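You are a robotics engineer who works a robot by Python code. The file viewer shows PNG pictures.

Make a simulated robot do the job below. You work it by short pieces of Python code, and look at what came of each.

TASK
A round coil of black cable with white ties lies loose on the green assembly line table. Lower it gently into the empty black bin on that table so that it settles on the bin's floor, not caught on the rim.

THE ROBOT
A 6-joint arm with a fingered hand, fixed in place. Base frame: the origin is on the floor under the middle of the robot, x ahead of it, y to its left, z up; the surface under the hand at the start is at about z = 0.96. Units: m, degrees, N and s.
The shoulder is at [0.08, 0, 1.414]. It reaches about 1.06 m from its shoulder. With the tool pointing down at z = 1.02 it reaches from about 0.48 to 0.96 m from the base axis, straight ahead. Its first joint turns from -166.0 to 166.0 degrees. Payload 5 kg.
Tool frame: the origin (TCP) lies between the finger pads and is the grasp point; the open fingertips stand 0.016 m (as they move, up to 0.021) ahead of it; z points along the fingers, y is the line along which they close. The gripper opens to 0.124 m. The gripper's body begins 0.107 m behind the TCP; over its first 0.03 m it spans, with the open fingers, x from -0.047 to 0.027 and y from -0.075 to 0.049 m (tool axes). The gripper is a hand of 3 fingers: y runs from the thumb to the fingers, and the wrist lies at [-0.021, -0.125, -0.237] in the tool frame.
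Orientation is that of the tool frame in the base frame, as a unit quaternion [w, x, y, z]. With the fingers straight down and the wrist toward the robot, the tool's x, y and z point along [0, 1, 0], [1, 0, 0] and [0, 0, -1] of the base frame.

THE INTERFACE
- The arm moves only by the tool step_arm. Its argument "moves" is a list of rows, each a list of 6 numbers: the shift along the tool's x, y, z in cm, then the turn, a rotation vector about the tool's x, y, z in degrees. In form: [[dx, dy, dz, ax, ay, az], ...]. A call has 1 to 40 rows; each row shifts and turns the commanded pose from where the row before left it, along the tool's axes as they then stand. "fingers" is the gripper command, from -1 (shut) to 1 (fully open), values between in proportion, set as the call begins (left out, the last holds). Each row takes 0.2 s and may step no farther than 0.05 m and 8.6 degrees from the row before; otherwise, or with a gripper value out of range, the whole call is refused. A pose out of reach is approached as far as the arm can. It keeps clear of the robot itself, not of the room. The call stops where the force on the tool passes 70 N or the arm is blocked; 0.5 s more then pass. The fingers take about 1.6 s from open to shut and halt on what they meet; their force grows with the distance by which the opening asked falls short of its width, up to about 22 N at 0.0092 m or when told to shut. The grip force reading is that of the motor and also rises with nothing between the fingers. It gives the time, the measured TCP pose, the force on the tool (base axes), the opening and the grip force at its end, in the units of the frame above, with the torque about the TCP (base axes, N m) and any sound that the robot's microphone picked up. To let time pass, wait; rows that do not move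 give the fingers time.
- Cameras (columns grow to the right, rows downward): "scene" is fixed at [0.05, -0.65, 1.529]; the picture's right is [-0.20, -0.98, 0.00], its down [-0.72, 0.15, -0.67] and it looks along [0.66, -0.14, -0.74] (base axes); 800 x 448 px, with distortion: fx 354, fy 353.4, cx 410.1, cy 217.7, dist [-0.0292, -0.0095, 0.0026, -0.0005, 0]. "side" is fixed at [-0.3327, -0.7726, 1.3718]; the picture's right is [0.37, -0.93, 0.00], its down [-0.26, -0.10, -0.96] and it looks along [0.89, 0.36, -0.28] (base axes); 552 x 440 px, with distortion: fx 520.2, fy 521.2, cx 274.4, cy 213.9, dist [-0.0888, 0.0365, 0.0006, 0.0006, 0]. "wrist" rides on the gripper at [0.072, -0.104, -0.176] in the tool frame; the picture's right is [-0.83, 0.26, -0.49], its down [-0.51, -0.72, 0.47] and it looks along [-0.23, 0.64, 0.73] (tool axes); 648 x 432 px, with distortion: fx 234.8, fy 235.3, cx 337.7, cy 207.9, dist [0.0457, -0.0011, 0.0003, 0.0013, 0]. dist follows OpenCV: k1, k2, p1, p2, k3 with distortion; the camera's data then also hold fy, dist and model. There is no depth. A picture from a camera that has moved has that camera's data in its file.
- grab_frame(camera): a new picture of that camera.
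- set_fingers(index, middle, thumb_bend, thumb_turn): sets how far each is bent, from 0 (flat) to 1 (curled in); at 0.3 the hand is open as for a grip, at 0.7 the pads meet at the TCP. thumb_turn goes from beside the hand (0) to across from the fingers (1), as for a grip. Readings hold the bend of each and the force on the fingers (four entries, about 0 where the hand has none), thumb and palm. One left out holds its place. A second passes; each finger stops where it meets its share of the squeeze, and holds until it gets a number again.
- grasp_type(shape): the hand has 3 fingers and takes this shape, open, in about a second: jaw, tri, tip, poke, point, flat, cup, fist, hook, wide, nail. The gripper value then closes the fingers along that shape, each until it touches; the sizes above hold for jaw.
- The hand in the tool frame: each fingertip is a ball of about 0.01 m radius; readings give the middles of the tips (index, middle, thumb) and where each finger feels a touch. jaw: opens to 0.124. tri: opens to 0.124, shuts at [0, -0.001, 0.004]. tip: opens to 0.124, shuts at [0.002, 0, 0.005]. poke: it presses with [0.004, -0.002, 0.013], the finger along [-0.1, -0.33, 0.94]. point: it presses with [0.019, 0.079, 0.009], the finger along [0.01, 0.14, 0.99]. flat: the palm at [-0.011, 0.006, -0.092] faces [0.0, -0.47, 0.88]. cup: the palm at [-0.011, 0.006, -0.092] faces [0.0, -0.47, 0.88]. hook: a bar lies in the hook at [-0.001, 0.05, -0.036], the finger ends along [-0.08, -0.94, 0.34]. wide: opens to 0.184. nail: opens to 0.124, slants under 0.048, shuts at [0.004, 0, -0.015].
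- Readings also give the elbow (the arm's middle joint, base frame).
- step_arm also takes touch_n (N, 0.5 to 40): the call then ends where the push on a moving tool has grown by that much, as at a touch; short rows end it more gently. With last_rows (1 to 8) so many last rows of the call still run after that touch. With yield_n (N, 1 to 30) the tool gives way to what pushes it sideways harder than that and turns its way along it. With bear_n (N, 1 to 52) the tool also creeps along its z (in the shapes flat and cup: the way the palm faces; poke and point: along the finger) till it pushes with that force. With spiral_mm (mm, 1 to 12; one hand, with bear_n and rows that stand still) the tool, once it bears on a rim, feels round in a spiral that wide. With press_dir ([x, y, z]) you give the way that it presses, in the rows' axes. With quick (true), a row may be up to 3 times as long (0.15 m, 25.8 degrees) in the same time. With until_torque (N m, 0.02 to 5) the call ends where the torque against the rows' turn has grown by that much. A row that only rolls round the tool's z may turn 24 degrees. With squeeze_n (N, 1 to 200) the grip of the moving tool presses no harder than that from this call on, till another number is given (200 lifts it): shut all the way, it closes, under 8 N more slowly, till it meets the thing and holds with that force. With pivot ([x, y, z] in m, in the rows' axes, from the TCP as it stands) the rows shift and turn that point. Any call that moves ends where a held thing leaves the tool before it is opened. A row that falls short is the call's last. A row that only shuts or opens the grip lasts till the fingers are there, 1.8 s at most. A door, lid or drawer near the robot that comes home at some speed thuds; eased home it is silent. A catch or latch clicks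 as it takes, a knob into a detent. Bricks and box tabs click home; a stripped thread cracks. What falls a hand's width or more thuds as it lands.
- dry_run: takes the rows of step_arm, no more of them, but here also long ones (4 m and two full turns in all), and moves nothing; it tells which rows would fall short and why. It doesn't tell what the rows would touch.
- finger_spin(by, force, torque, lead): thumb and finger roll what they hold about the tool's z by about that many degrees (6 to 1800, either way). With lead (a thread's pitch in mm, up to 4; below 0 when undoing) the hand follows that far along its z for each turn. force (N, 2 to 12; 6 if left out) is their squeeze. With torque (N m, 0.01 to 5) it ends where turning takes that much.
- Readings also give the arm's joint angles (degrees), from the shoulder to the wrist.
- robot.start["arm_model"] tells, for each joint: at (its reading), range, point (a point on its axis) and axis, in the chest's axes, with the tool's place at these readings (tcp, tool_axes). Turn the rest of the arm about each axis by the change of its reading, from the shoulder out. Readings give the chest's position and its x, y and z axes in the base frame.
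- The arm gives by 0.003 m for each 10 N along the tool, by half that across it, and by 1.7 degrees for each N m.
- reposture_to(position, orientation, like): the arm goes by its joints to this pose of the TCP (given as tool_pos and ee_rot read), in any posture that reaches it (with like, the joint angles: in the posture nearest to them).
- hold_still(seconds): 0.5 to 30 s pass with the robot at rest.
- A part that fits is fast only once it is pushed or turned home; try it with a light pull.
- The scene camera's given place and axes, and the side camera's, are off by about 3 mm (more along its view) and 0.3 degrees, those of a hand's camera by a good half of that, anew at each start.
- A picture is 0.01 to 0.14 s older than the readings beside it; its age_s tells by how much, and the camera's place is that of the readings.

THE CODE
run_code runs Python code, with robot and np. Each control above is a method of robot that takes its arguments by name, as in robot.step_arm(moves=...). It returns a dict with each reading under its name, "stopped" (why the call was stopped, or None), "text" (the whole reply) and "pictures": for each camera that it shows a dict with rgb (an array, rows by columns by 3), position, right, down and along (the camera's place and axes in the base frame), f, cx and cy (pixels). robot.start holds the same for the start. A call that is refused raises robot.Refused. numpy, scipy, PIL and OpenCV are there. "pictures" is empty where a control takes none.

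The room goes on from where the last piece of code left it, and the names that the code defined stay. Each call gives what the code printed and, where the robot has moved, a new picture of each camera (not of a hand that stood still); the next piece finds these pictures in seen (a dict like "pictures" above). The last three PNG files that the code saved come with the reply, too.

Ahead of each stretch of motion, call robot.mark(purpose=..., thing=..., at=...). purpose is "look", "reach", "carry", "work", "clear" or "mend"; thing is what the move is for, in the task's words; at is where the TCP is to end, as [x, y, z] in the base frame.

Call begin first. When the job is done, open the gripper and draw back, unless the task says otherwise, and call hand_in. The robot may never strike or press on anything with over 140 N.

Request:
begin()

```text
The code runs in /workdir/runs/start0.
time: 0.0
tool_pos: [0.5886, -0.4563, 1.2172]
ee_rot: [0.0, 0.707, 0.707, 0.001]
ft_force: [0.0, 0.5, -0.8]
torque: [-0.02, -0.01, -0.03]
opening: 0.1235
finger_force: 0.0
shape: jaw
bend: [0.3, 0.3, 0.3, 0.97]
finger forces: [0.0, 0.0, 0.1, 0.1, 0.0, 0.0]
fingertips: [[0.0096, 0.0711, 0.0042], [-0.0156, 0.0717, 0.0054], [-0.0007, -0.0726, 0.0015]]
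joint angles: [51.3, 52.4, 0.0, 89.2, 30.7, -113.1, -31.8]
elbow: [0.3022, -0.2761, 1.193]
chest position: [0.0004, -0.001, 1.4133]
chest axes: [[1.0, 0.0, 0.0], [0.0, 1.0, 0.0001], [0.0, -0.0001, 1.0]]
at 0 s; pictures: scene, wrist, side
```

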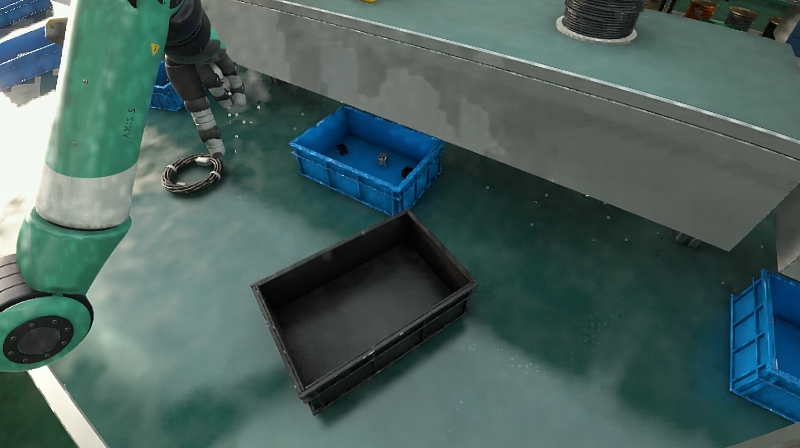

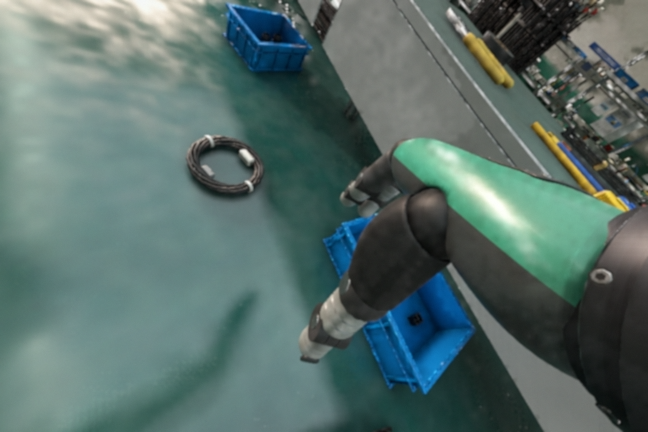

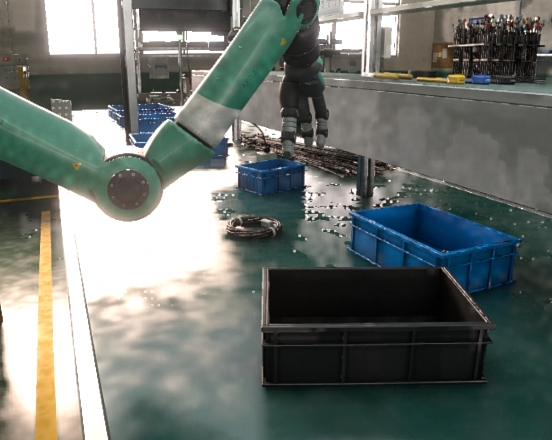

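```python
import cv2
from PIL import Image
S=robot.start
print(S.keys())
for k,v in S['pictures'].items():
    print(k,{a:(b if a!='rgb' else b.shape) for a,b in v.items()})
print(S['arm_model'])
def crop(img,x0,y0,x1,y1,s,name,gamma=1.0):
    c=img[y0:y1,x0:x1]
    c=cv2.resize(c,None,fx=s,fy=s,interpolation=cv2.INTER_CUBIC)
    if gamma!=1: c=(255*(c/255.)**gamma).astype(np.uint8)
    Image.fromarray(c).save(name)
P=S['pictures']
crop(P['scene']['rgb'],150,130,250,210,10,'a.png',0.8)
crop(P['wrist']['rgb'],175,120,275,210,10,'b.png',0.8)
crop(P['side']['rgb'],210,195,300,255,10,'c.png',0.8)
```

```text
dict_keys(['stopped', 'text', 'time', 'tool_pos', 'ee_rot', 'ft_force', 'torque', 'opening', 'finger_force', 'shape', 'bend', 'finger forces', 'fingertips', 'joint angles', 'elbow', 'chest position', 'chest axes', 'pictures', 'arm_model'])
scene {'position': array([ 0.05 , -0.65 ,  1.529]), 'right': array([-0.2025, -0.9793,  0.    ]), 'down': array([-0.724 ,  0.1497, -0.6734]), 'along': array([ 0.6595, -0.1364, -0.7393]), 'f': 354.0, 'cx': 410.1, 'cy': 217.7, 'fy': 353.4, 'dist': array([-0.0292, -0.0095,  0.0026, -0.0005,  0.    ]), 'model': 'radial', 'age_s': 0.094, 'rgb': (448, 800, 3)}
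wrist {'position': array([ 0.4839, -0.3851,  1.3955]), 'right': array([ 0.262 , -0.8295,  0.4932]), 'down': array([-0.7214, -0.5079, -0.4707]), 'along': array([ 0.641 , -0.2324, -0.7315]), 'f': 234.8, 'cx': 337.7, 'cy': 207.9, 'fy': 235.3, 'dist': array([ 0.0457, -0.0011,  0.0003,  0.0013,  0.    ]), 'model': 'radial', 'age_s': 0.044, 'rgb': (432, 648, 3)}
side {'position': array([-0.3327, -0.7726,  1.3718]), 'right': array([ 0.3719, -0.9283,  0.    ]), 'down': array([-0.2603, -0.1043, -0.9599]), 'along': array([ 0.891 ,  0.357 , -0.2804]), 'f': 520.2, 'cx': 274.4, 'cy': 213.9, 'fy': 521.2, 'dist': array([-0.0888,  0.0365,  0.0006,  0.0006,  0.    ]), 'model': 'radial', 'age_s': 0.043, 'rgb': (440, 552, 3)}
{'at': [51.32, 52.42, 0.0, 89.18, 30.71, -113.09, -31.81], 'range': [[-164.0, 164.0], [-66.0, 124.0], [0.0, 0.0], [2.0, 147.0], [-164.0, 164.0], [-115.0, 55.0], [-172.0, 172.0]], 'point': [[0.08, 0.0001, 0.1069], [0.08, 0.0001, 0.0002], [0.1416, -0.0769, -0.0757], [0.3006, -0.2755, -0.2215], [0.3658, -0.3569, -0.1538], [0.4629, -0.4782, 0.0423], [0.505, -0.4782, -0.0136]], 'axis': [[0.0, -0.0001, -1.0], [-0.7806, -0.625, 0.0], [0.0, 0.0, 0.0], [-0.7806, -0.625, 0.0], [0.3882, -0.4848, 0.7837], [-0.421, -0.8498, -0.3172], [0.6019, -0.0001, -0.7986]], 'slides': [False, False, False, False, False, False, False], 'tcp': [0.5877, -0.4569, -0.1951], 'tool_axes': [[0.0, 1.0, -0.0001], [1.0, 0.0, 0.0001], [0.0001, -0.0001, -1.0]]}
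at 0 s; pictures: a.png, b.png, c.png
```

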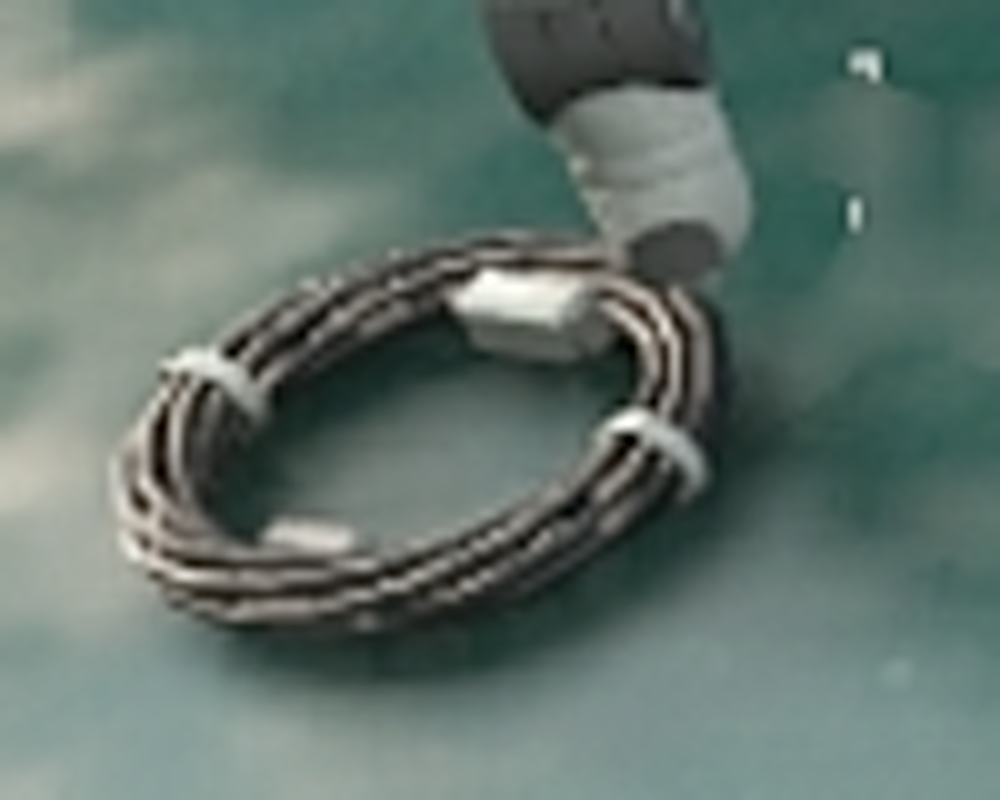

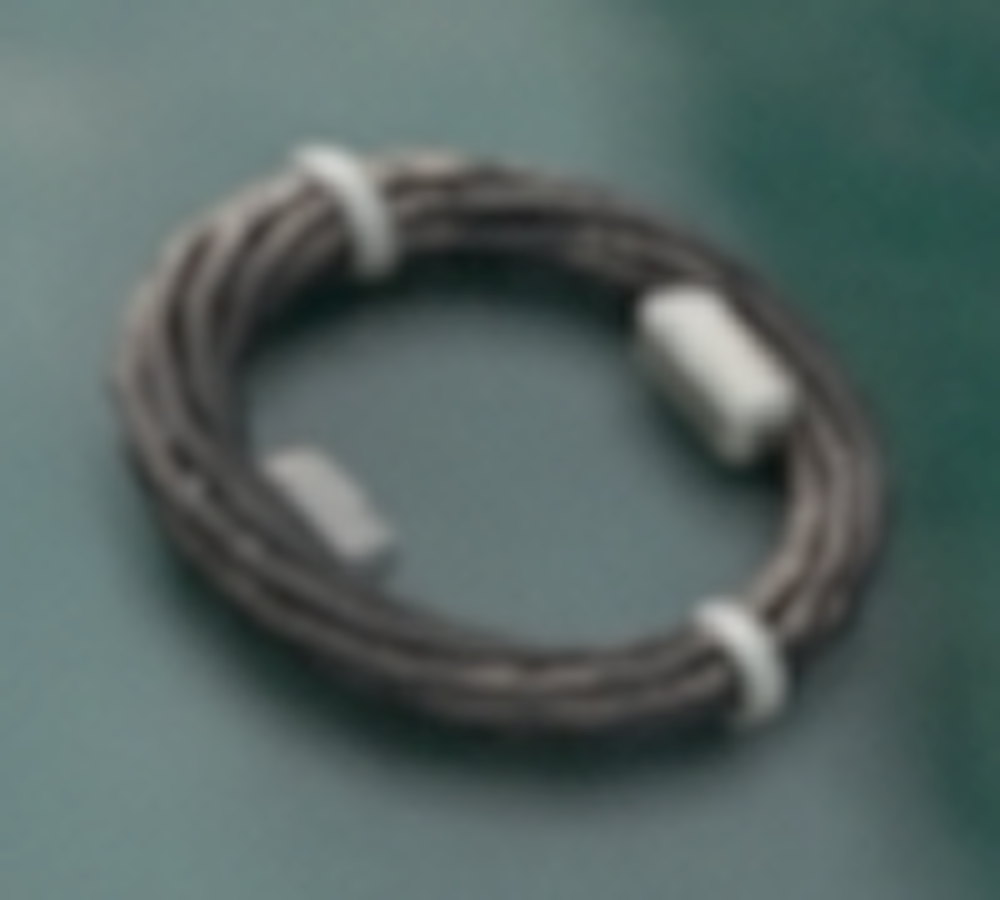

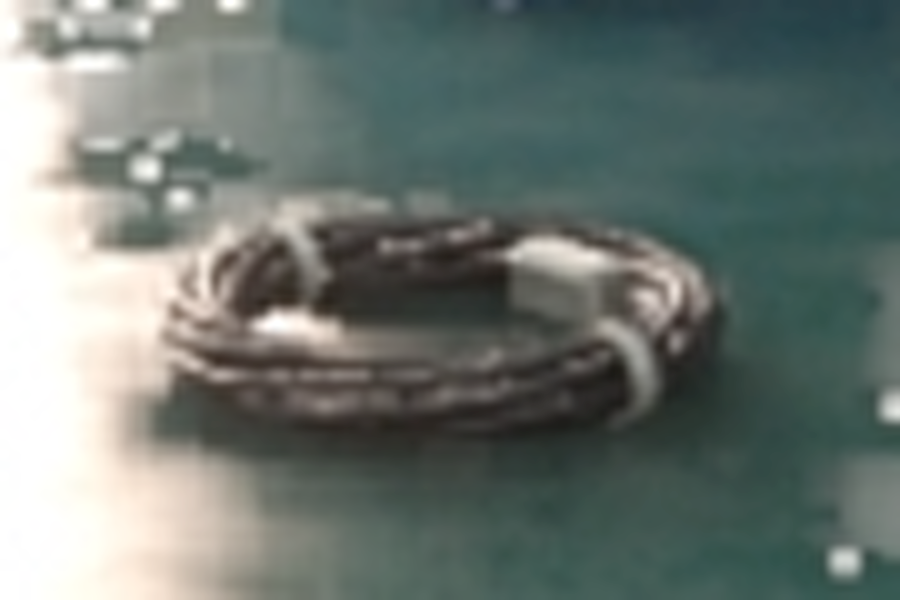

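```python
def Km(c): return np.array([[c['f'],0,c['cx']],[0,c.get('fy',c['f']),c['cy']],[0,0,1.]])
def Rm(c): return np.array([c['right'],c['down'],c['along']]).T
def ray(c,u,v):
    p=cv2.undistortPoints(np.array([[[u,v]]],float),Km(c),np.array(c['dist'],float))[0,0]
    d=Rm(c)@np.array([p[0],p[1],1]); return np.array(c['position']),d/np.linalg.norm(d)
def onz(c,u,v,z):
    o,d=ray(c,u,v); return o+d*(z-o[2])/d[2]
def proj(c,X):
    X=np.atleast_2d(np.array(X,float)); Y=(X-c['position'])@Rm(c)
    return cv2.projectPoints(Y,np.zeros(3),np.zeros(3),Km(c),np.array(c['dist'],float))[0][:,0]
def tri(obs):
    A=np.zeros((3,3));b=np.zeros(3)
    for c,u,v in obs:
        o,d=ray(c,u,v);M=np.eye(3)-np.outer(d,d);A+=M;b+=M@o
    X=np.linalg.solve(A,b)
    return X,[np.round(proj(c,X)[0]-[u,v],1) for c,u,v in obs]
sc,wr,sd=P['scene'],P['wrist'],P['side']
def A(x,y):return (sc,150+x/10-.45,130+y/10-.45)
def B(x,y):return (wr,175+x/10-.45,120+y/10-.45)
def C(x,y):return (sd,210+x/10-.45,195+y/10-.45)
print('tie1',tri([A(205,362),B(335,165),C(290,218)]))
print('tie2',tri([A(645,425),B(735,620),C(618,328)]))
print('plug1',tri([A(522,292),B(715,350),C(560,255)]))
print('plug2',tri([A(310,535),B(328,500),C(295,325)]))
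crop(sc['rgb'],235,195,495,425,4,'a.png',0.6)
crop(sd['rgb'],245,250,505,400,4,'b.png',0.6)
crop(sc['rgb'],0,0,800,448,2,'c.png',0.8)
```

```text
tie1 (array([ 0.82079392, -0.21109718,  0.9902194 ]), [array([-0.8, -0.7]), array([0.4, 0.7]), array([-0.1,  0.5])])
tie2 (array([ 0.77671632, -0.32053817,  0.98651184]), [array([-0.9, -0.7]), array([0.3, 0.5]), array([0.1, 0.6])])
plug1 (array([ 0.83567752, -0.28215388,  0.98545196]), [array([-0.3,  0.1]), array([-0.5, -0.1]), array([ 0.7, -0. ])])
plug2 (array([ 0.75298596, -0.24884989,  0.98598152]), [array([-0.9, -0.7]), array([-1.7,  0.2]), array([1.4, 0.5])])
at 0 s; pictures: a.png, b.png, c.png
```

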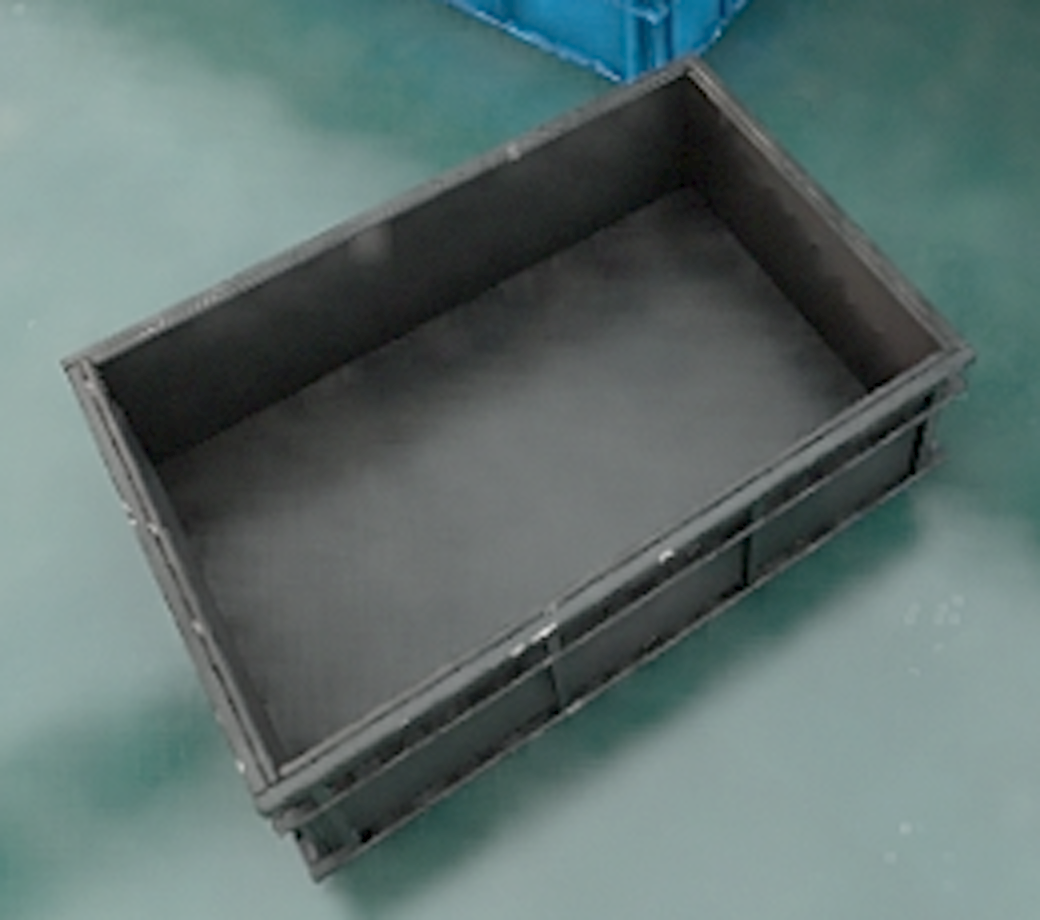

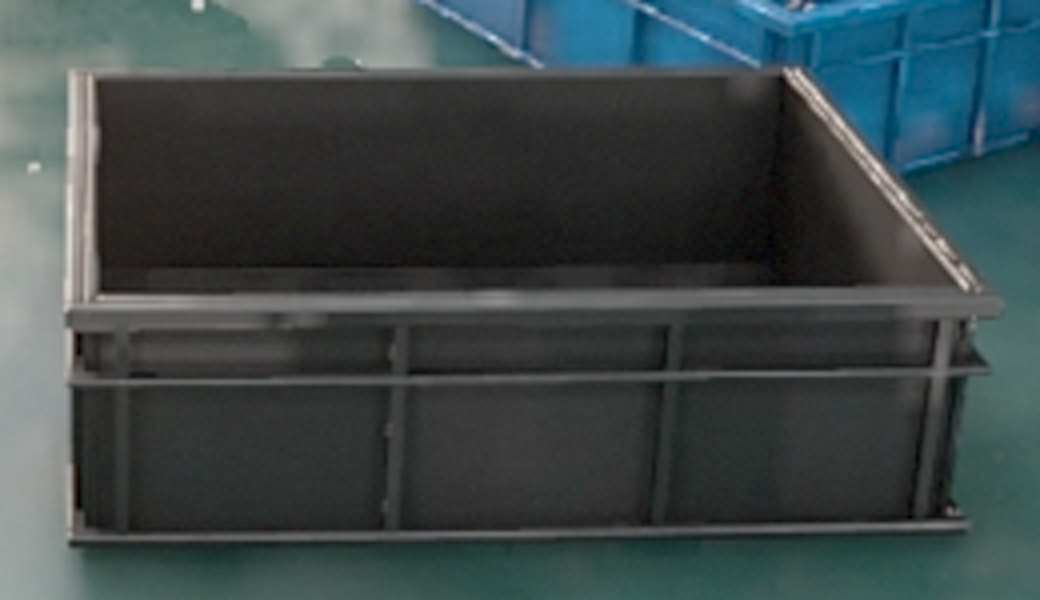

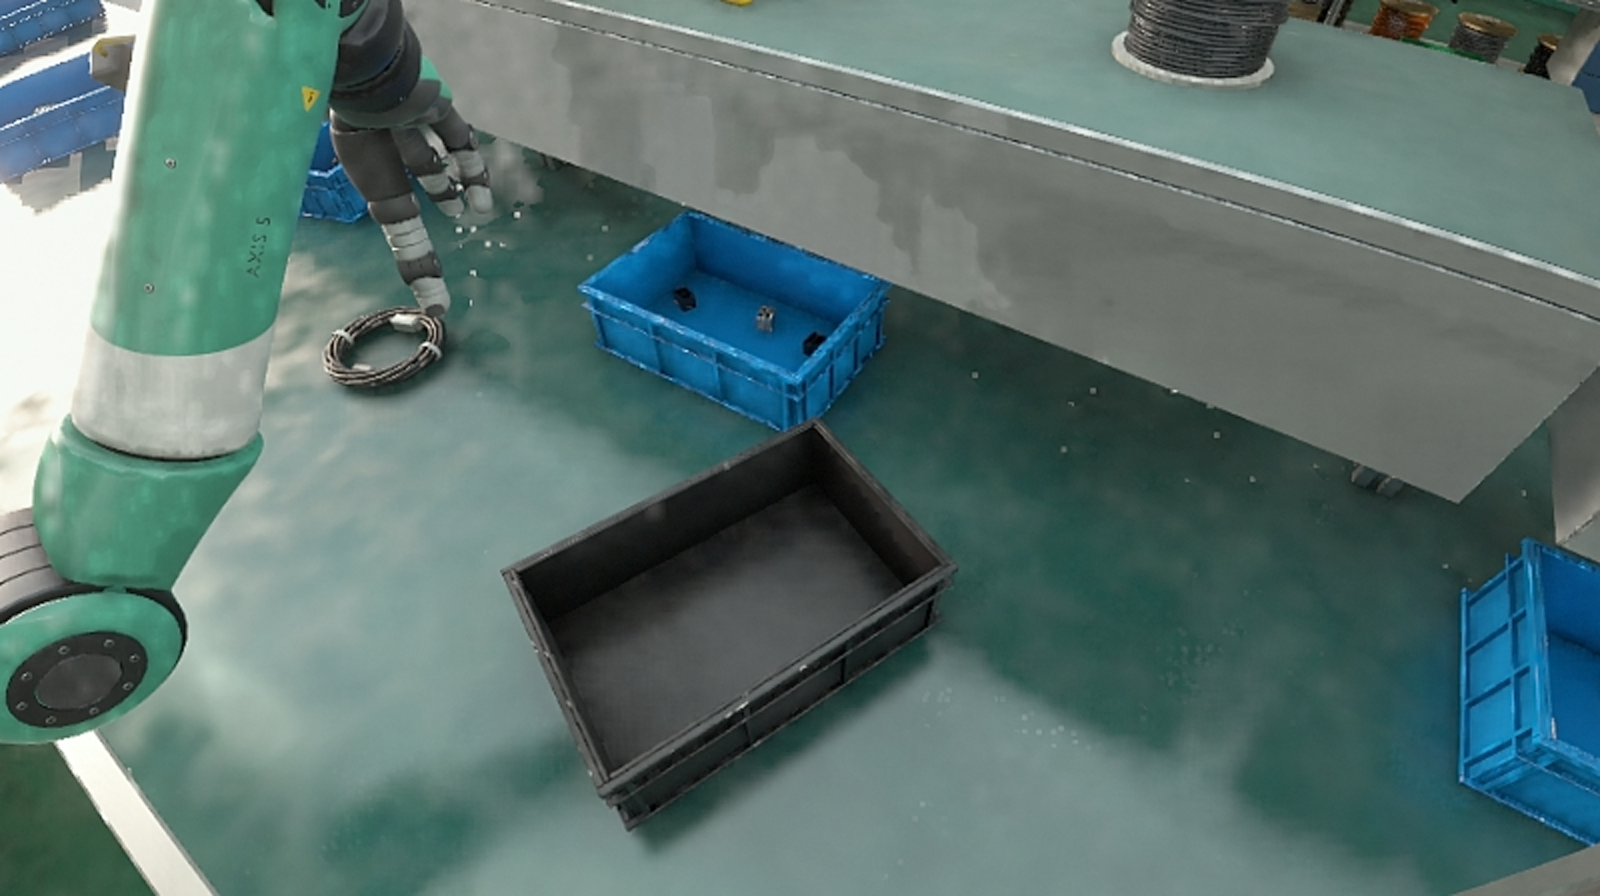

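```python
def A(x,y):return (sc,235+x/4-.375,195+y/4-.375)
def C(x,y):return (sd,245+x/4-.375,250+y/4-.375)
cs={}
for n,a,c in [('far-left',(63,362),(70,70)),('far-right',(697,55),(803,66)),('near-right',(975,355),(1003,300)),('near-left',(255,800),(66,308)),('bot near-left',(316,882),(70,546)),('bot near-right',(942,460),(968,530)),('floor far-right',(692,186),(772,262))]:
    cs[n]=tri([A(*a),C(*c)]);print(n,cs[n])
# coil fit
def A(x,y):return (sc,150+x/10-.45,130+y/10-.45)
def B(x,y):return (wr,175+x/10-.45,120+y/10-.45)
from scipy.optimize import least_squares
outB=[(115,380),(150,270),(240,195),(430,152),(600,185),(740,260),(850,390),(888,500),(860,600),(660,725),(520,735),(380,700),(250,620),(160,520)]
inB=[(245,380),(270,320),(450,258),(560,270),(790,480),(770,560),(660,635),(540,652),(430,615)]
def cfit(pts,z):
    Q=np.array([onz(*p,z) for p in pts])[:,:2]
    r=least_squares(lambda p:np.linalg.norm(Q-p[:2],axis=1)-p[2],[.8,-.26,.06])
    return r.x,np.round(r.fun*1000,1)
for z in (0.972,0.977):
    print(z,cfit([B(*p) for p in outB],z),cfit([B(*p) for p in inB],z))
outA=[(112,490),(160,385),(300,290),(520,232),(690,290),(728,370),(660,510),(500,595),(320,630),(180,605)]
print(cfit([A(*p) for p in outA],.976))
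# blue bin
print(tri([(sc,290.5,144),(sd,350,212)]),tri([(sc,397,189),(sd,443,253)]),tri([(sc,344,106),(sd,420,203)]),tri([(sc,445,142),(sd,522,240)]))
```

```text
far-left (array([ 0.38471885, -0.46492964,  1.05447107]), [array([-0.7,  0.2]), array([0.6, 0.1])])
far-right (array([ 0.49632306, -0.74016049,  1.05503494]), [array([ 0.1, -0.1]), array([-0.1,  0. ])])
near-right (array([ 0.31829573, -0.81537588,  1.05224004]), [array([ 0.6, -0.4]), array([-0.9,  0.2])])
near-left (array([ 0.20885158, -0.53824952,  1.05099289]), [array([-0.5,  0.3]), array([0.5, 0.1])])
bot near-left (array([ 0.20460163, -0.54034851,  0.96622871]), [array([-0.2,  0.1]), array([0.3, 0. ])])
bot near-right (array([ 0.31956306, -0.8144551 ,  0.96557467]), [array([ 1. , -0.5]), array([-1.4,  0.3])])
floor far-right (array([ 0.48713812, -0.73593916,  0.97027774]), [array([ 0.3, -0.2]), array([-0.4,  0.1])])
0.972 (array([ 0.80312836, -0.26419236,  0.07128738]), array([-1. , -0.7, -0.3,  1.4,  1.2,  0.4, -1.7, -0.2, -0.8, -0.1,  1.6,
        1.4, -0.2, -1. ])) (array([ 0.80009513, -0.26588315,  0.04926807]), array([ 0.8,  1.5, -1.3, -0.8,  1.2,  0.4, -0.8,  0.7, -1.6]))
0.977 (array([ 0.79935943, -0.26561984,  0.07044573]), array([-1. , -0.7, -0.3,  1.4,  1.2,  0.4, -1.6, -0.2, -0.8, -0.1,  1.5,
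        1.4, -0.2, -1. ])) (array([ 0.79636202, -0.26729067,  0.04868639]), array([ 0.8,  1.4, -1.3, -0.8,  1.2,  0.4, -0.7,  0.6, -1.6]))
(array([ 0.80046837, -0.26256983,  0.07394665]), array([-2.7,  1.7,  2.2,  2.1, -4.4, -2.6,  4.5,  2.2, -0.4, -2.5]))
(array([ 0.74651356, -0.51934876,  1.05601024]), [array([-0.1,  0. ]), array([ 0.1, -0. ])]) (array([ 0.55236382, -0.72982513,  1.05628052]), [array([ 1.1, -0.6]), array([-1.3,  0.3])]) (array([ 0.89236643, -0.65160714,  1.05298217]), [array([ 0.5, -0.3]), array([-0.6,  0.2])]) (array([ 0.68874281, -0.86534329,  1.05270749]), [array([ 0.9, -0.6]), array([-1.3,  0.5])])
at 0 s; pictures: none, as the robot has not moved
```

```python
from scipy.spatial.transform import Rotation as Rot, Slerp
def q2R(q): return Rot.from_quat([q[1],q[2],q[3],q[0]])
def Rdown(yaw,pitch=0):
    y=np.array([np.cos(np.radians(yaw)),np.sin(np.radians(yaw)),0]);z=np.array([0,0,-1.]);x=np.cross(y,z)
    return Rot.from_matrix(np.array([x,y,z]).T)*Rot.from_euler('x',pitch,degrees=True)
AM=S['arm_model'];chest=np.array(S['chest position'])
def fk(q):
    T=np.eye(4);pts=[]
    for i in range(7):
        p=np.array(AM['point'][i]);a=np.array(AM['axis'][i])
        pts.append((T@np.r_[p,1])[:3]+chest)
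        if np.linalg.norm(a)<.5: continue
        R=Rot.from_rotvec(a/np.linalg.norm(a)*np.radians(q[i]-AM['at'][i])).as_matrix()
        M=np.eye(4);M[:3,:3]=R;M[:3,3]=p-R@p;T=T@M
    return (T@np.r_[AM['tcp'],1])[:3]+chest,Rot.from_matrix(T[:3,:3]@np.array(AM['tool_axes']).T),pts
def ik(p,R,q0):
    def f(q):
        a,b,_=fk(q);return np.r_[a-p,0.3*(b*R.inv()).as_rotvec(),1e-3*q[2]]
    r=least_squares(f,q0);return r.x,np.linalg.norm(r.fun)
q=np.array(AM['at'])
for p,yaw in [([.799,-.265,1.06],-20),([.799,-.265,.975],-20),([.799,-.265,1.12],-20),([.6,-.46,1.12],-44),([.352,-.64,1.12],-68),([.352,-.64,.98],-68),([.352,-.64,1.17],-68)]:
    q,e=ik(np.array(p),Rdown(yaw),q);print(p,np.round(q,1),round(e,4),'elbow',np.round(fk(q)[2][3],3),'wrist',np.round(fk(q)[2][5],3))
print('table edge',onz(sc,47,368,.963),onz(sc,108,446,.963),onz(sd,62,230,.963),onz(sd,108,438,.963))
# shelf edges: intersect planes of two cameras
def plane(c,a,b):
    o,d1=ray(c,*a);_,d2=ray(c,*b);n=np.cross(d1,d2);n/=np.linalg.norm(n);return n,n@o
def line(p1,p2):
    d=np.cross(p1[0],p2[0]);d/=np.linalg.norm(d)
    return [np.round(np.linalg.solve(np.array([p1[0],p2[0],[1,0,0]]),[p1[1],p2[1],x]),3) for x in (.6,.9,1.2)]
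print('shelf bottom',line(plane(sc,(245,66),(730,251)),plane(sd,(380,162),(550,216))))
print('shelf top',line(plane(sc,(300,10),(798,148)),plane(sd,(335,77),(550,97))))
```

```text
[0.799, -0.265, 1.06] [ 22.1  42.4   0.   79.9   1.3 -85.4  -1.8] 0.0 elbow [ 0.367 -0.117  1.134] wrist [ 0.674 -0.242  1.297]
[0.799, -0.265, 0.975] [ 22.1  37.8  -0.   74.4   1.3 -75.3  -2. ] 0.0 elbow [ 0.345 -0.108  1.11 ] wrist [ 0.674 -0.242  1.212]
[0.799, -0.265, 1.12] [ 22.1  46.8   0.   82.    1.3 -91.8  -1.6] 0.0 elbow [ 0.386 -0.125  1.158] wrist [ 0.674 -0.242  1.357]
[0.6, -0.46, 1.12] [  43.1   38.5   -0.    98.8   -0.6 -100.4    0.7] 0.0 elbow [ 0.292 -0.199  1.114] wrist [ 0.495 -0.389  1.357]
[0.352, -0.64, 1.12] [  68.9   38.7    0.    98.5    0.5 -100.2   -0.6] 0.0 elbow [ 0.185 -0.272  1.114] wrist [ 0.285 -0.532  1.357]
[0.352, -0.64, 0.98] [ 68.9  28.3  -0.   91.9   0.5 -83.2  -0.8] 0.0 elbow [ 0.164 -0.217  1.067] wrist [ 0.285 -0.532  1.217]
[0.352, -0.64, 1.17] [  68.9   43.5   -0.    99.1    0.6 -105.5   -0.6] 0.0 elbow [ 0.194 -0.294  1.14 ] wrist [ 0.285 -0.532  1.407]
table edge [ 0.35271941 -0.10983486  0.963     ] [ 0.21706686 -0.25113523  0.963     ] [0.62704085 0.20006994 0.963     ] [ 0.04806321 -0.41469304  0.963     ]
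shelf bottom [array([ 0.6  , -0.766,  1.16 ]), array([ 0.9  , -0.465,  1.163]), array([ 1.2  , -0.164,  1.167])]
shelf top [array([ 0.6  , -0.724,  1.334]), array([ 0.9  , -0.402,  1.341]), array([ 1.2  , -0.081,  1.349])]
at 0 s; pictures: none, as the robot has not moved
```

```python
cmdP=np.array(S['tool_pos']);cmdR=q2R(S['ee_rot'])
def rows_for(poses,p0,R0):
    rows=[]
    for p,R in poses:
        rows.append(list(np.r_[R0.inv().apply(p-p0)*100,np.degrees((R0.inv()*R).as_rotvec())]));p0,R0=p,R
    return [[float(x) for x in r] for r in rows]
def bez(ctrl,t):
    c=[np.array(x,float) for x in ctrl]
    while len(c)>1:c=[a*(1-t)+b*t for a,b in zip(c[:-1],c[1:])]
    return c[0]
def path(ctrl,R1,n,rs=(0,1)):
    ts=np.linspace(0,1,400);pts=np.array([bez([cmdP]+list(ctrl),t) for t in ts])
    L=np.r_[0,np.cumsum(np.linalg.norm(np.diff(pts,axis=0),axis=1))];L/=L[-1]
    sl=Slerp([0,1],Rot.concatenate([cmdR,R1]));out=[]
    for i in range(1,n+1):
        s=(1-np.cos(np.pi*i/n))/2
        r=np.clip((s-rs[0])/(rs[1]-rs[0]),0,1)
        out.append((np.array([np.interp(s,L,pts[:,k]) for k in range(3)]),sl(r)))
    return out
def go(poses,**kw):
    global cmdP,cmdR
    r=robot.step_arm(moves=rows_for(poses,cmdP,cmdR),**kw)
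    if r['stopped']: cmdP=np.array(r['tool_pos']);cmdR=q2R(r['ee_rot'])
    else: cmdP,cmdR=poses[-1]
    print(r['text']);return r
Rg=Rdown(-20)
ps=path([[.76,-.30,1.17],[.799,-.265,1.12],[.799,-.265,1.04]],Rg,14,(0,.85))
d=robot.dry_run(moves=rows_for(ps,cmdP,cmdR));print(d['text'])
robot.mark(purpose='reach',thing='coil of black cable',at=[.799,-.265,.975])
r=robot.grasp_type(shape='wide');print(r['text'])
r=go(ps,fingers=0.85)
```

```text
every row is in reach
fingertips at the last pose, as now bent (base frame): [[0.868, -0.282, 1.036], [0.86, -0.305, 1.035], [0.73, -0.241, 1.039]]
time: 0.9
tool_pos: [0.5886, -0.4563, 1.2173]
ee_rot: [0.0, 0.707, 0.707, 0.001]
ft_force: [-0.2, 0.2, 0.4]
torque: [-0.01, -0.04, -0.02]
opening: 0.1819
finger_force: 0.0
shape: wide
bend: [0.15, 0.17, 0.0, 1.0]
finger forces: [0.0, 0.0, 0.0, 0.0, 0.0, 0.0]
fingertips: [[0.0084, 0.0995, -0.0183], [-0.0161, 0.1004, -0.0176], [0.0005, -0.1015, -0.0177]]
joint angles: [51.3, 52.4, 0.0, 89.2, 30.7, -113.1, -31.8]
elbow: [0.3022, -0.2761, 1.193]
chest position: [0.0004, -0.001, 1.4133]
chest axes: [[1.0, 0.0, 0.0], [0.0, 1.0, 0.0001], [0.0, -0.0001, 1.0]]
time: 4.2
tool_pos: [0.7975, -0.2658, 1.0405]
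ee_rot: [0.0, 0.82, 0.573, -0.002]
ft_force: [-0.2, 0.2, -0.5]
torque: [0.01, 0.02, -0.01]
opening: 0.1697
finger_force: 0.0
shape: wide
bend: [0.19, 0.2, 0.0, 1.0]
finger forces: [0.1, 0.0, 0.1, 0.0, 0.0, 0.0]
fingertips: [[0.009, 0.0944, -0.0116], [-0.0152, 0.095, -0.0111], [0.0, -0.0961, -0.0124]]
joint angles: [22.2, 41.3, 0.0, 78.9, 1.3, -83.3, -1.9]
elbow: [0.3611, -0.1131, 1.1275]
joints allow a turn about the tool's z of: [90.0, -70.0]
chest position: [0.0004, -0.0009, 1.4133]
chest axes: [[1.0, 0.0, 0.0], [0.0, 1.0, 0.0], [0.0, 0.0, 1.0]]
at 4 s; pictures: scene, wrist, side
```

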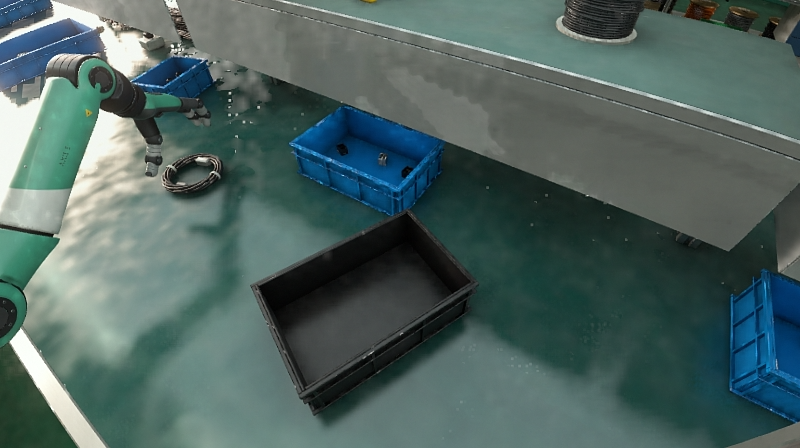

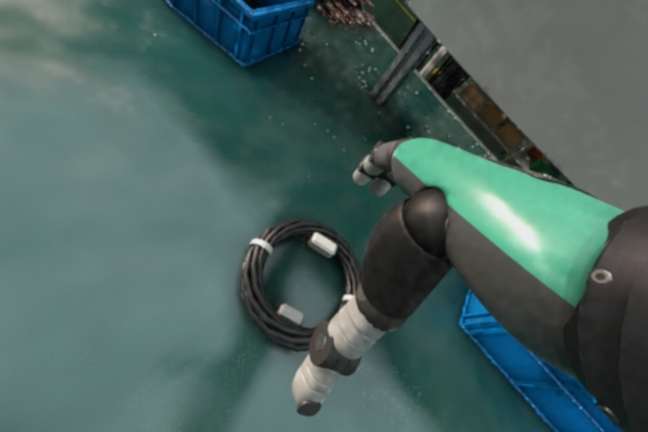

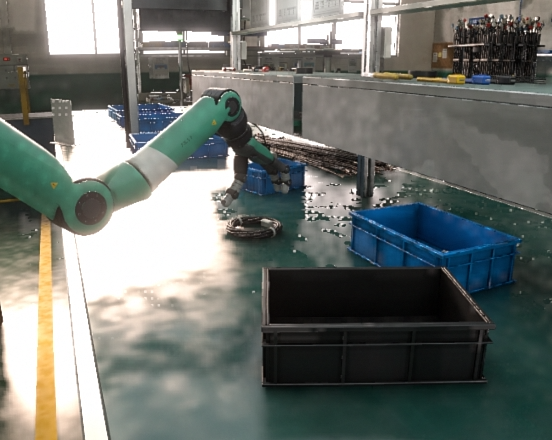

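```python
w2=seen['wrist']
crop(w2['rgb'],225,205,375,365,6,'a.png',0.7)
crop(seen['side']['rgb'],190,110,320,250,7,'b.png',0.8)
crop(seen['scene']['rgb'],100,70,240,210,7,'c.png',0.8)
```

```text
at 4 s; pictures: a.png, b.png, c.png
```

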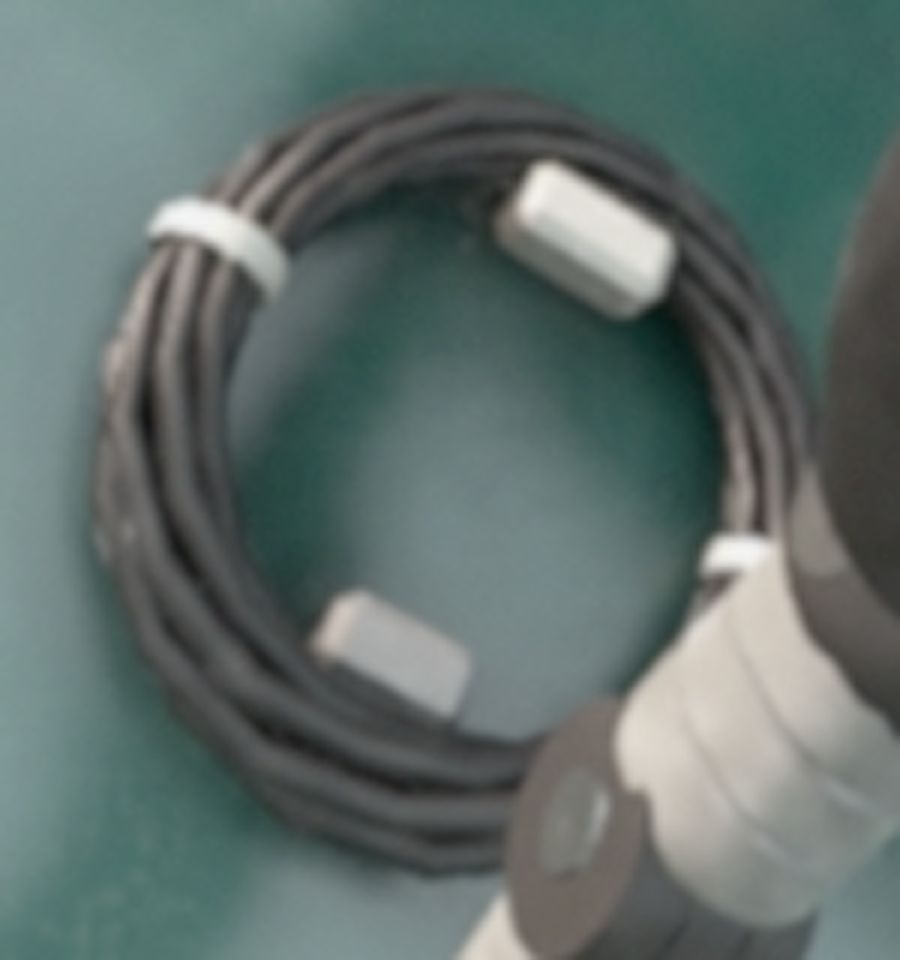

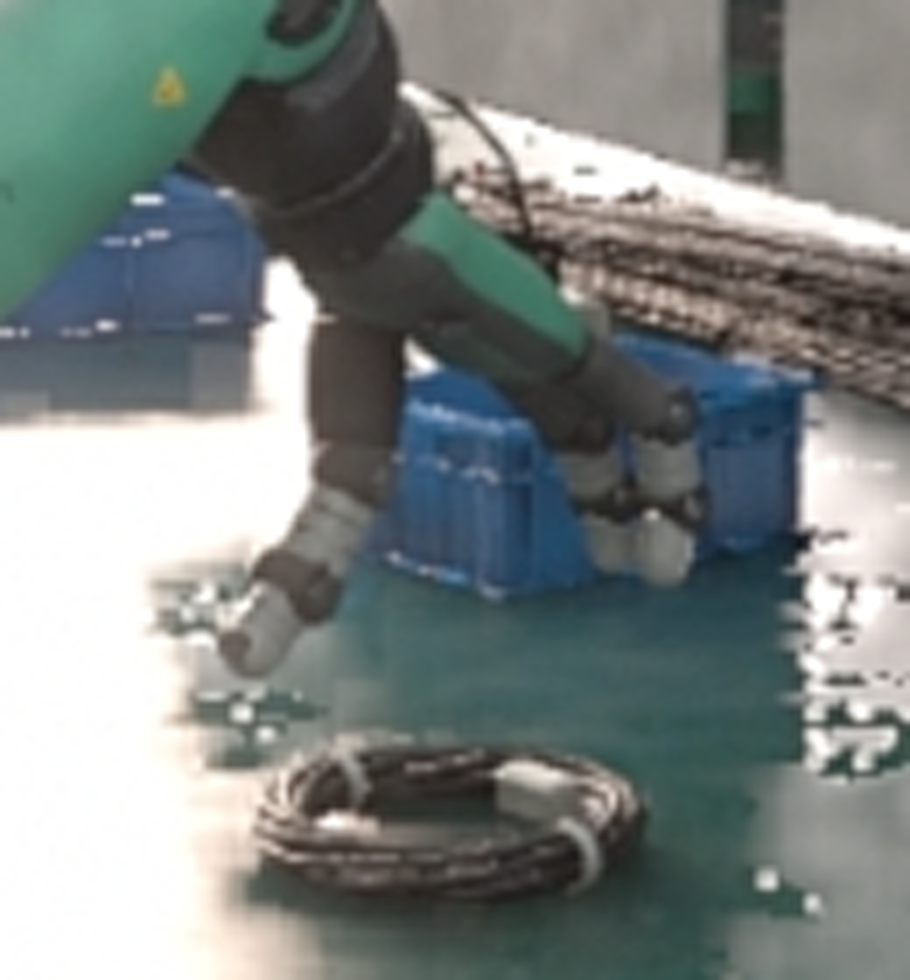

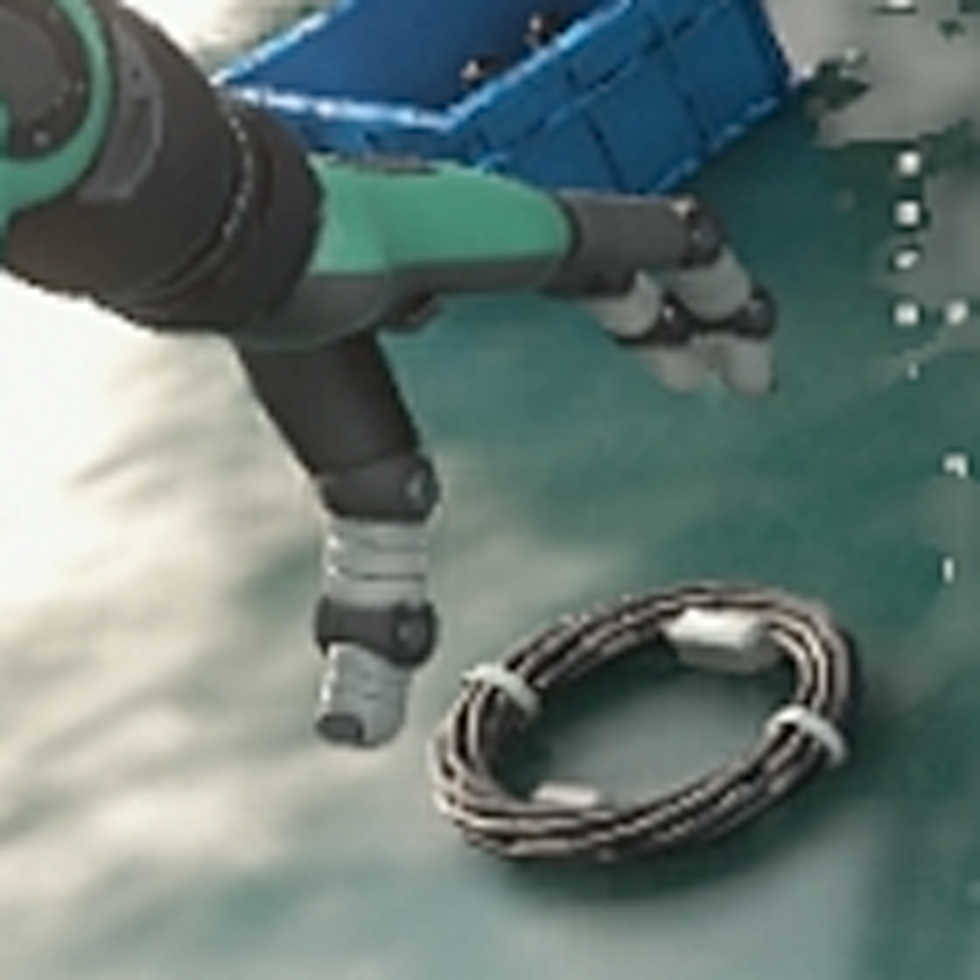

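```python
s2,d2=seen['scene'],seen['side']
def B2(x,y):return (w2,225+x/6-.417,205+y/6-.417)
out2=[(95,480),(105,370),(150,265),(250,150),(350,98),(480,88),(600,120),(700,195),(780,320),(440,872),(300,830),(200,740),(130,630)]
in2=[(228,400),(240,520),(290,620),(490,735),(650,650),(725,480),(700,350),(440,185),(330,230)]
for z in (.972,.976):print(z,cfit([B2(*p) for p in out2],z),cfit([B2(*p) for p in in2],z))
print('tie1',tri([B2(205,222),B(335,165),A(205,362)]))
print('plug1',tri([B2(595,222),B(715,350),A(522,292)]))
print('plug2',tri([B2(395,655),B(328,500),A(310,535)]))
Pn=np.array(r['tool_pos']);Rn=q2R(r['ee_rot'])
def D(x,y):return (d2,190+x/7-.43,110+y/7-.43)
def E(x,y):return (s2,100+x/7-.43,70+y/7-.43)
for n,a,b in [('tip',(252,645),(358,712)),('IP',(295,585),(378,630)),('MCP',(352,470),(378,490)),('ftip',(662,555),(748,365)),('fDIP',(675,508),(742,315)),('fPIP',(662,420),(695,235))]:
    X,e=tri([D(*a),E(*b)]);print(n,np.round(Rn.inv().apply(X-Pn),4),e)
crop(sc['rgb'],150,40,270,170,7,'a.png',0.8)
crop(sd['rgb'],260,50,350,170,7,'b.png',0.8)
crop(wr['rgb'],280,130,480,380,4,'c.png',0.8)
```

```text
0.972 (array([ 0.79853483, -0.26694039,  0.07025392]), array([ 0.7,  0.6, -0.4, -0.6, -0.3, -0.6,  0.7,  0.7, -0.3, -0.6,  0.1,
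       -0.2,  0.3])) (array([ 0.79768643, -0.26551742,  0.04865585]), array([ 0.6, -0.1, -0.3,  0.9, -1.2,  0.4,  0.4, -0.1, -0.4]))
0.976 (array([ 0.79732916, -0.26522333,  0.0690989 ]), array([ 0.7,  0.6, -0.4, -0.6, -0.3, -0.6,  0.7,  0.6, -0.3, -0.6,  0.1,
       -0.2,  0.3])) (array([ 0.79649471, -0.26382375,  0.04785591]), array([ 0.6, -0.1, -0.3,  0.9, -1.2,  0.4,  0.4, -0.1, -0.4]))
tie1 (array([ 0.82575886, -0.20728199,  0.98363024]), [array([ 1.6, -1.7]), array([-0.2,  0.5]), array([-0.6,  0.3])])
plug1 (array([ 0.83838927, -0.28157858,  0.98263067]), [array([ 0.8, -0.7]), array([-0.4, -0.1]), array([0.1, 0.3])])
plug2 (array([ 0.75921159, -0.24697649,  0.97870613]), [array([ 0.8, -0.7]), array([-0.9, -0.2]), array([ 0.4, -0. ])])
tip [-0.0017 -0.0962 -0.0201] [array([0., 0.]), array([-0.1, -0. ])]
IP [-0.0061 -0.0793 -0.038 ] [array([0.3, 0.1]), array([-0.4,  0.1])]
MCP [-0.0139 -0.0596 -0.0749] [array([0.3, 0.1]), array([-0.4,  0. ])]
ftip [-0.0179  0.0939 -0.0196] [array([0.4, 0. ]), array([-0.4,  0.1])]
fDIP [-0.0205  0.0984 -0.0367] [array([0.5, 0. ]), array([-0.5,  0.1])]
fPIP [-0.02    0.0932 -0.0699] [array([0.9, 0.1]), array([-1.1,  0.2])]
at 4 s; pictures: a.png, b.png, c.png
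```

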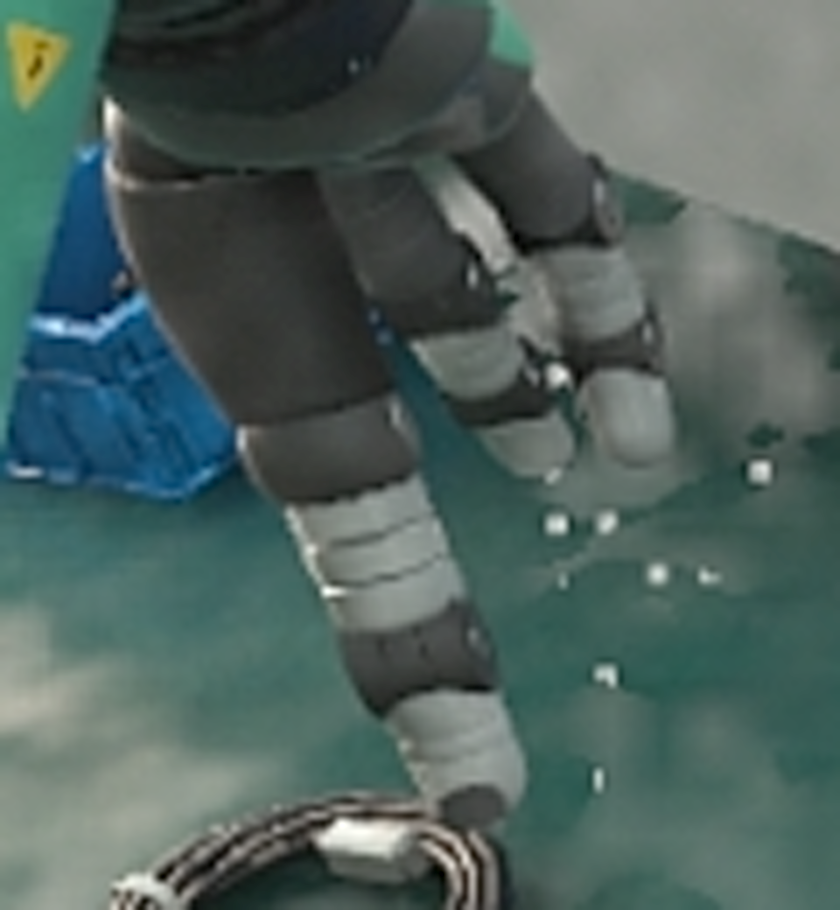

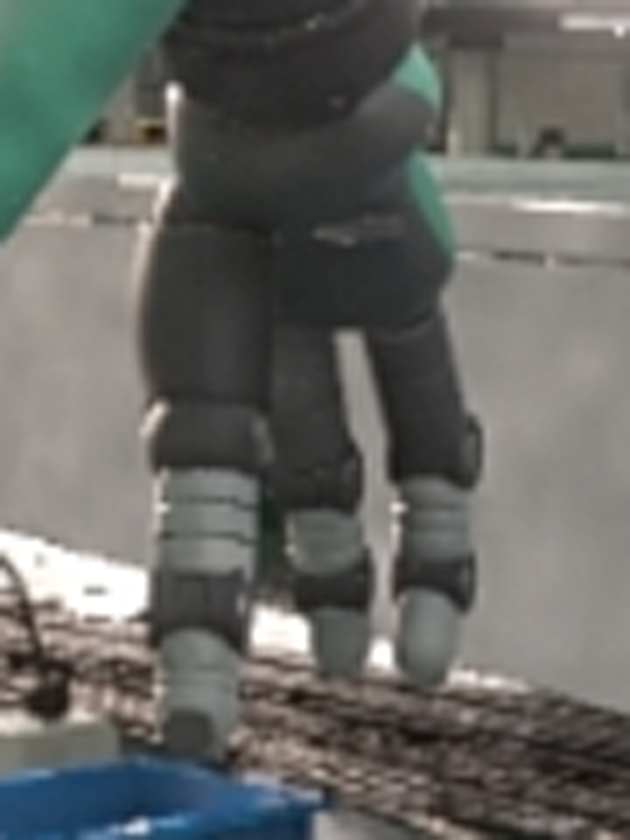

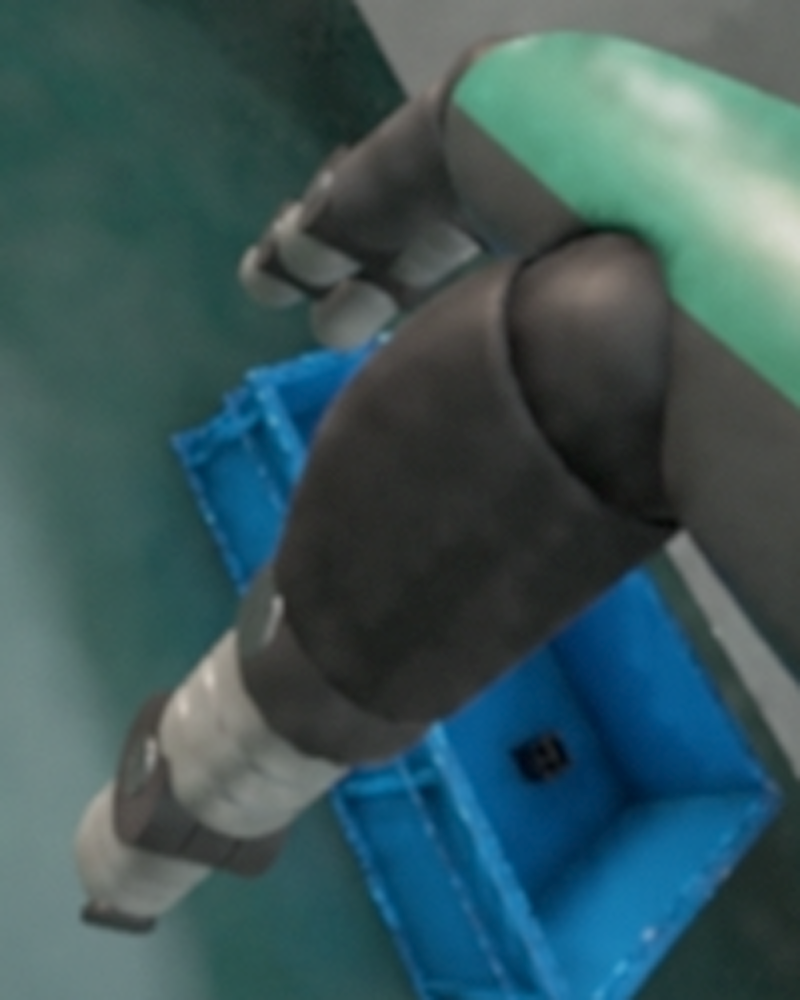

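```python
Cc=np.array([.7985,-.2665]);Rmid=.0596
def pol(X):
    d=X[:2]-Cc;return round(float(np.linalg.norm(d)),4),round(float(np.degrees(np.arctan2(d[1],d[0]))),1)
for p in [(355,592),(470,655),(450,720),(315,645)]:print('plug2',pol(onz(*B2(*p),.977)))
print('tie1',pol(onz(*B2(215,228),.983)),pol(onz(*B2(275,285),.975)))
psi=-76
Rg=Rdown(psi);ey=Rg.apply([0,1,0]);ex=Rg.apply([1,0,0])
G=np.r_[Cc,0]-Rmid*ey+0.002*ex
print(G)
for t in ([.008,.021,0],[-.016,.021,0],[.008,.034,0],[-.016,.034,0],[0,-.021,0]):print(pol(G+Rg.apply(t)))
ps=path([[G[0],G[1],1.04],[G[0],G[1],1.018]],Rg,12,(0,.95))
print(np.round(np.abs(rows_for(ps,cmdP,cmdR)).max(0),2))
print(robot.dry_run(moves=rows_for(ps+[(np.r_[G[:2],.975],Rg)],cmdP,cmdR))['text'])
q,e=ik(np.r_[G[:2],.98],Rg,np.array(r['joint angles']));print(np.round(q,1),np.round(fk(q)[2],3))
```

```text
plug2 (0.0409, 138.4)
plug2 (0.0399, 170.2)
plug2 (0.0498, 168.7)
plug2 (0.0507, 139.5)
tie1 (0.0636, 67.2) (0.0494, 67.0)
[ 0.78602205 -0.20818653  0.        ]
(0.0399, 89.5)
(0.0411, 123.9)
(0.0275, 82.7)
(0.0292, 132.7)
(0.0806, 102.6)
[0.55 0.75 0.47 0.   0.   7.63]
every row is in reach
fingertips at the last pose, as now bent (base frame): [[0.815, -0.298, 0.987], [0.793, -0.305, 0.986], [0.762, -0.116, 0.988]]
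[  7.9  41.   -0.   69.3 -34.  -93.9  60.6] [[ 8.000e-02 -1.000e-03  1.520e+00]
 [ 8.000e-02 -1.000e-03  1.414e+00]
 [ 1.610e-01 -1.200e-02  1.320e+00]
 [ 3.800e-01 -4.300e-02  1.126e+00]
 [ 5.030e-01 -6.000e-02  1.130e+00]
 [ 7.350e-01 -9.200e-02  1.217e+00]
 [ 7.450e-01 -1.330e-01  1.162e+00]]
at 4 s; pictures: scene, wrist, side
```

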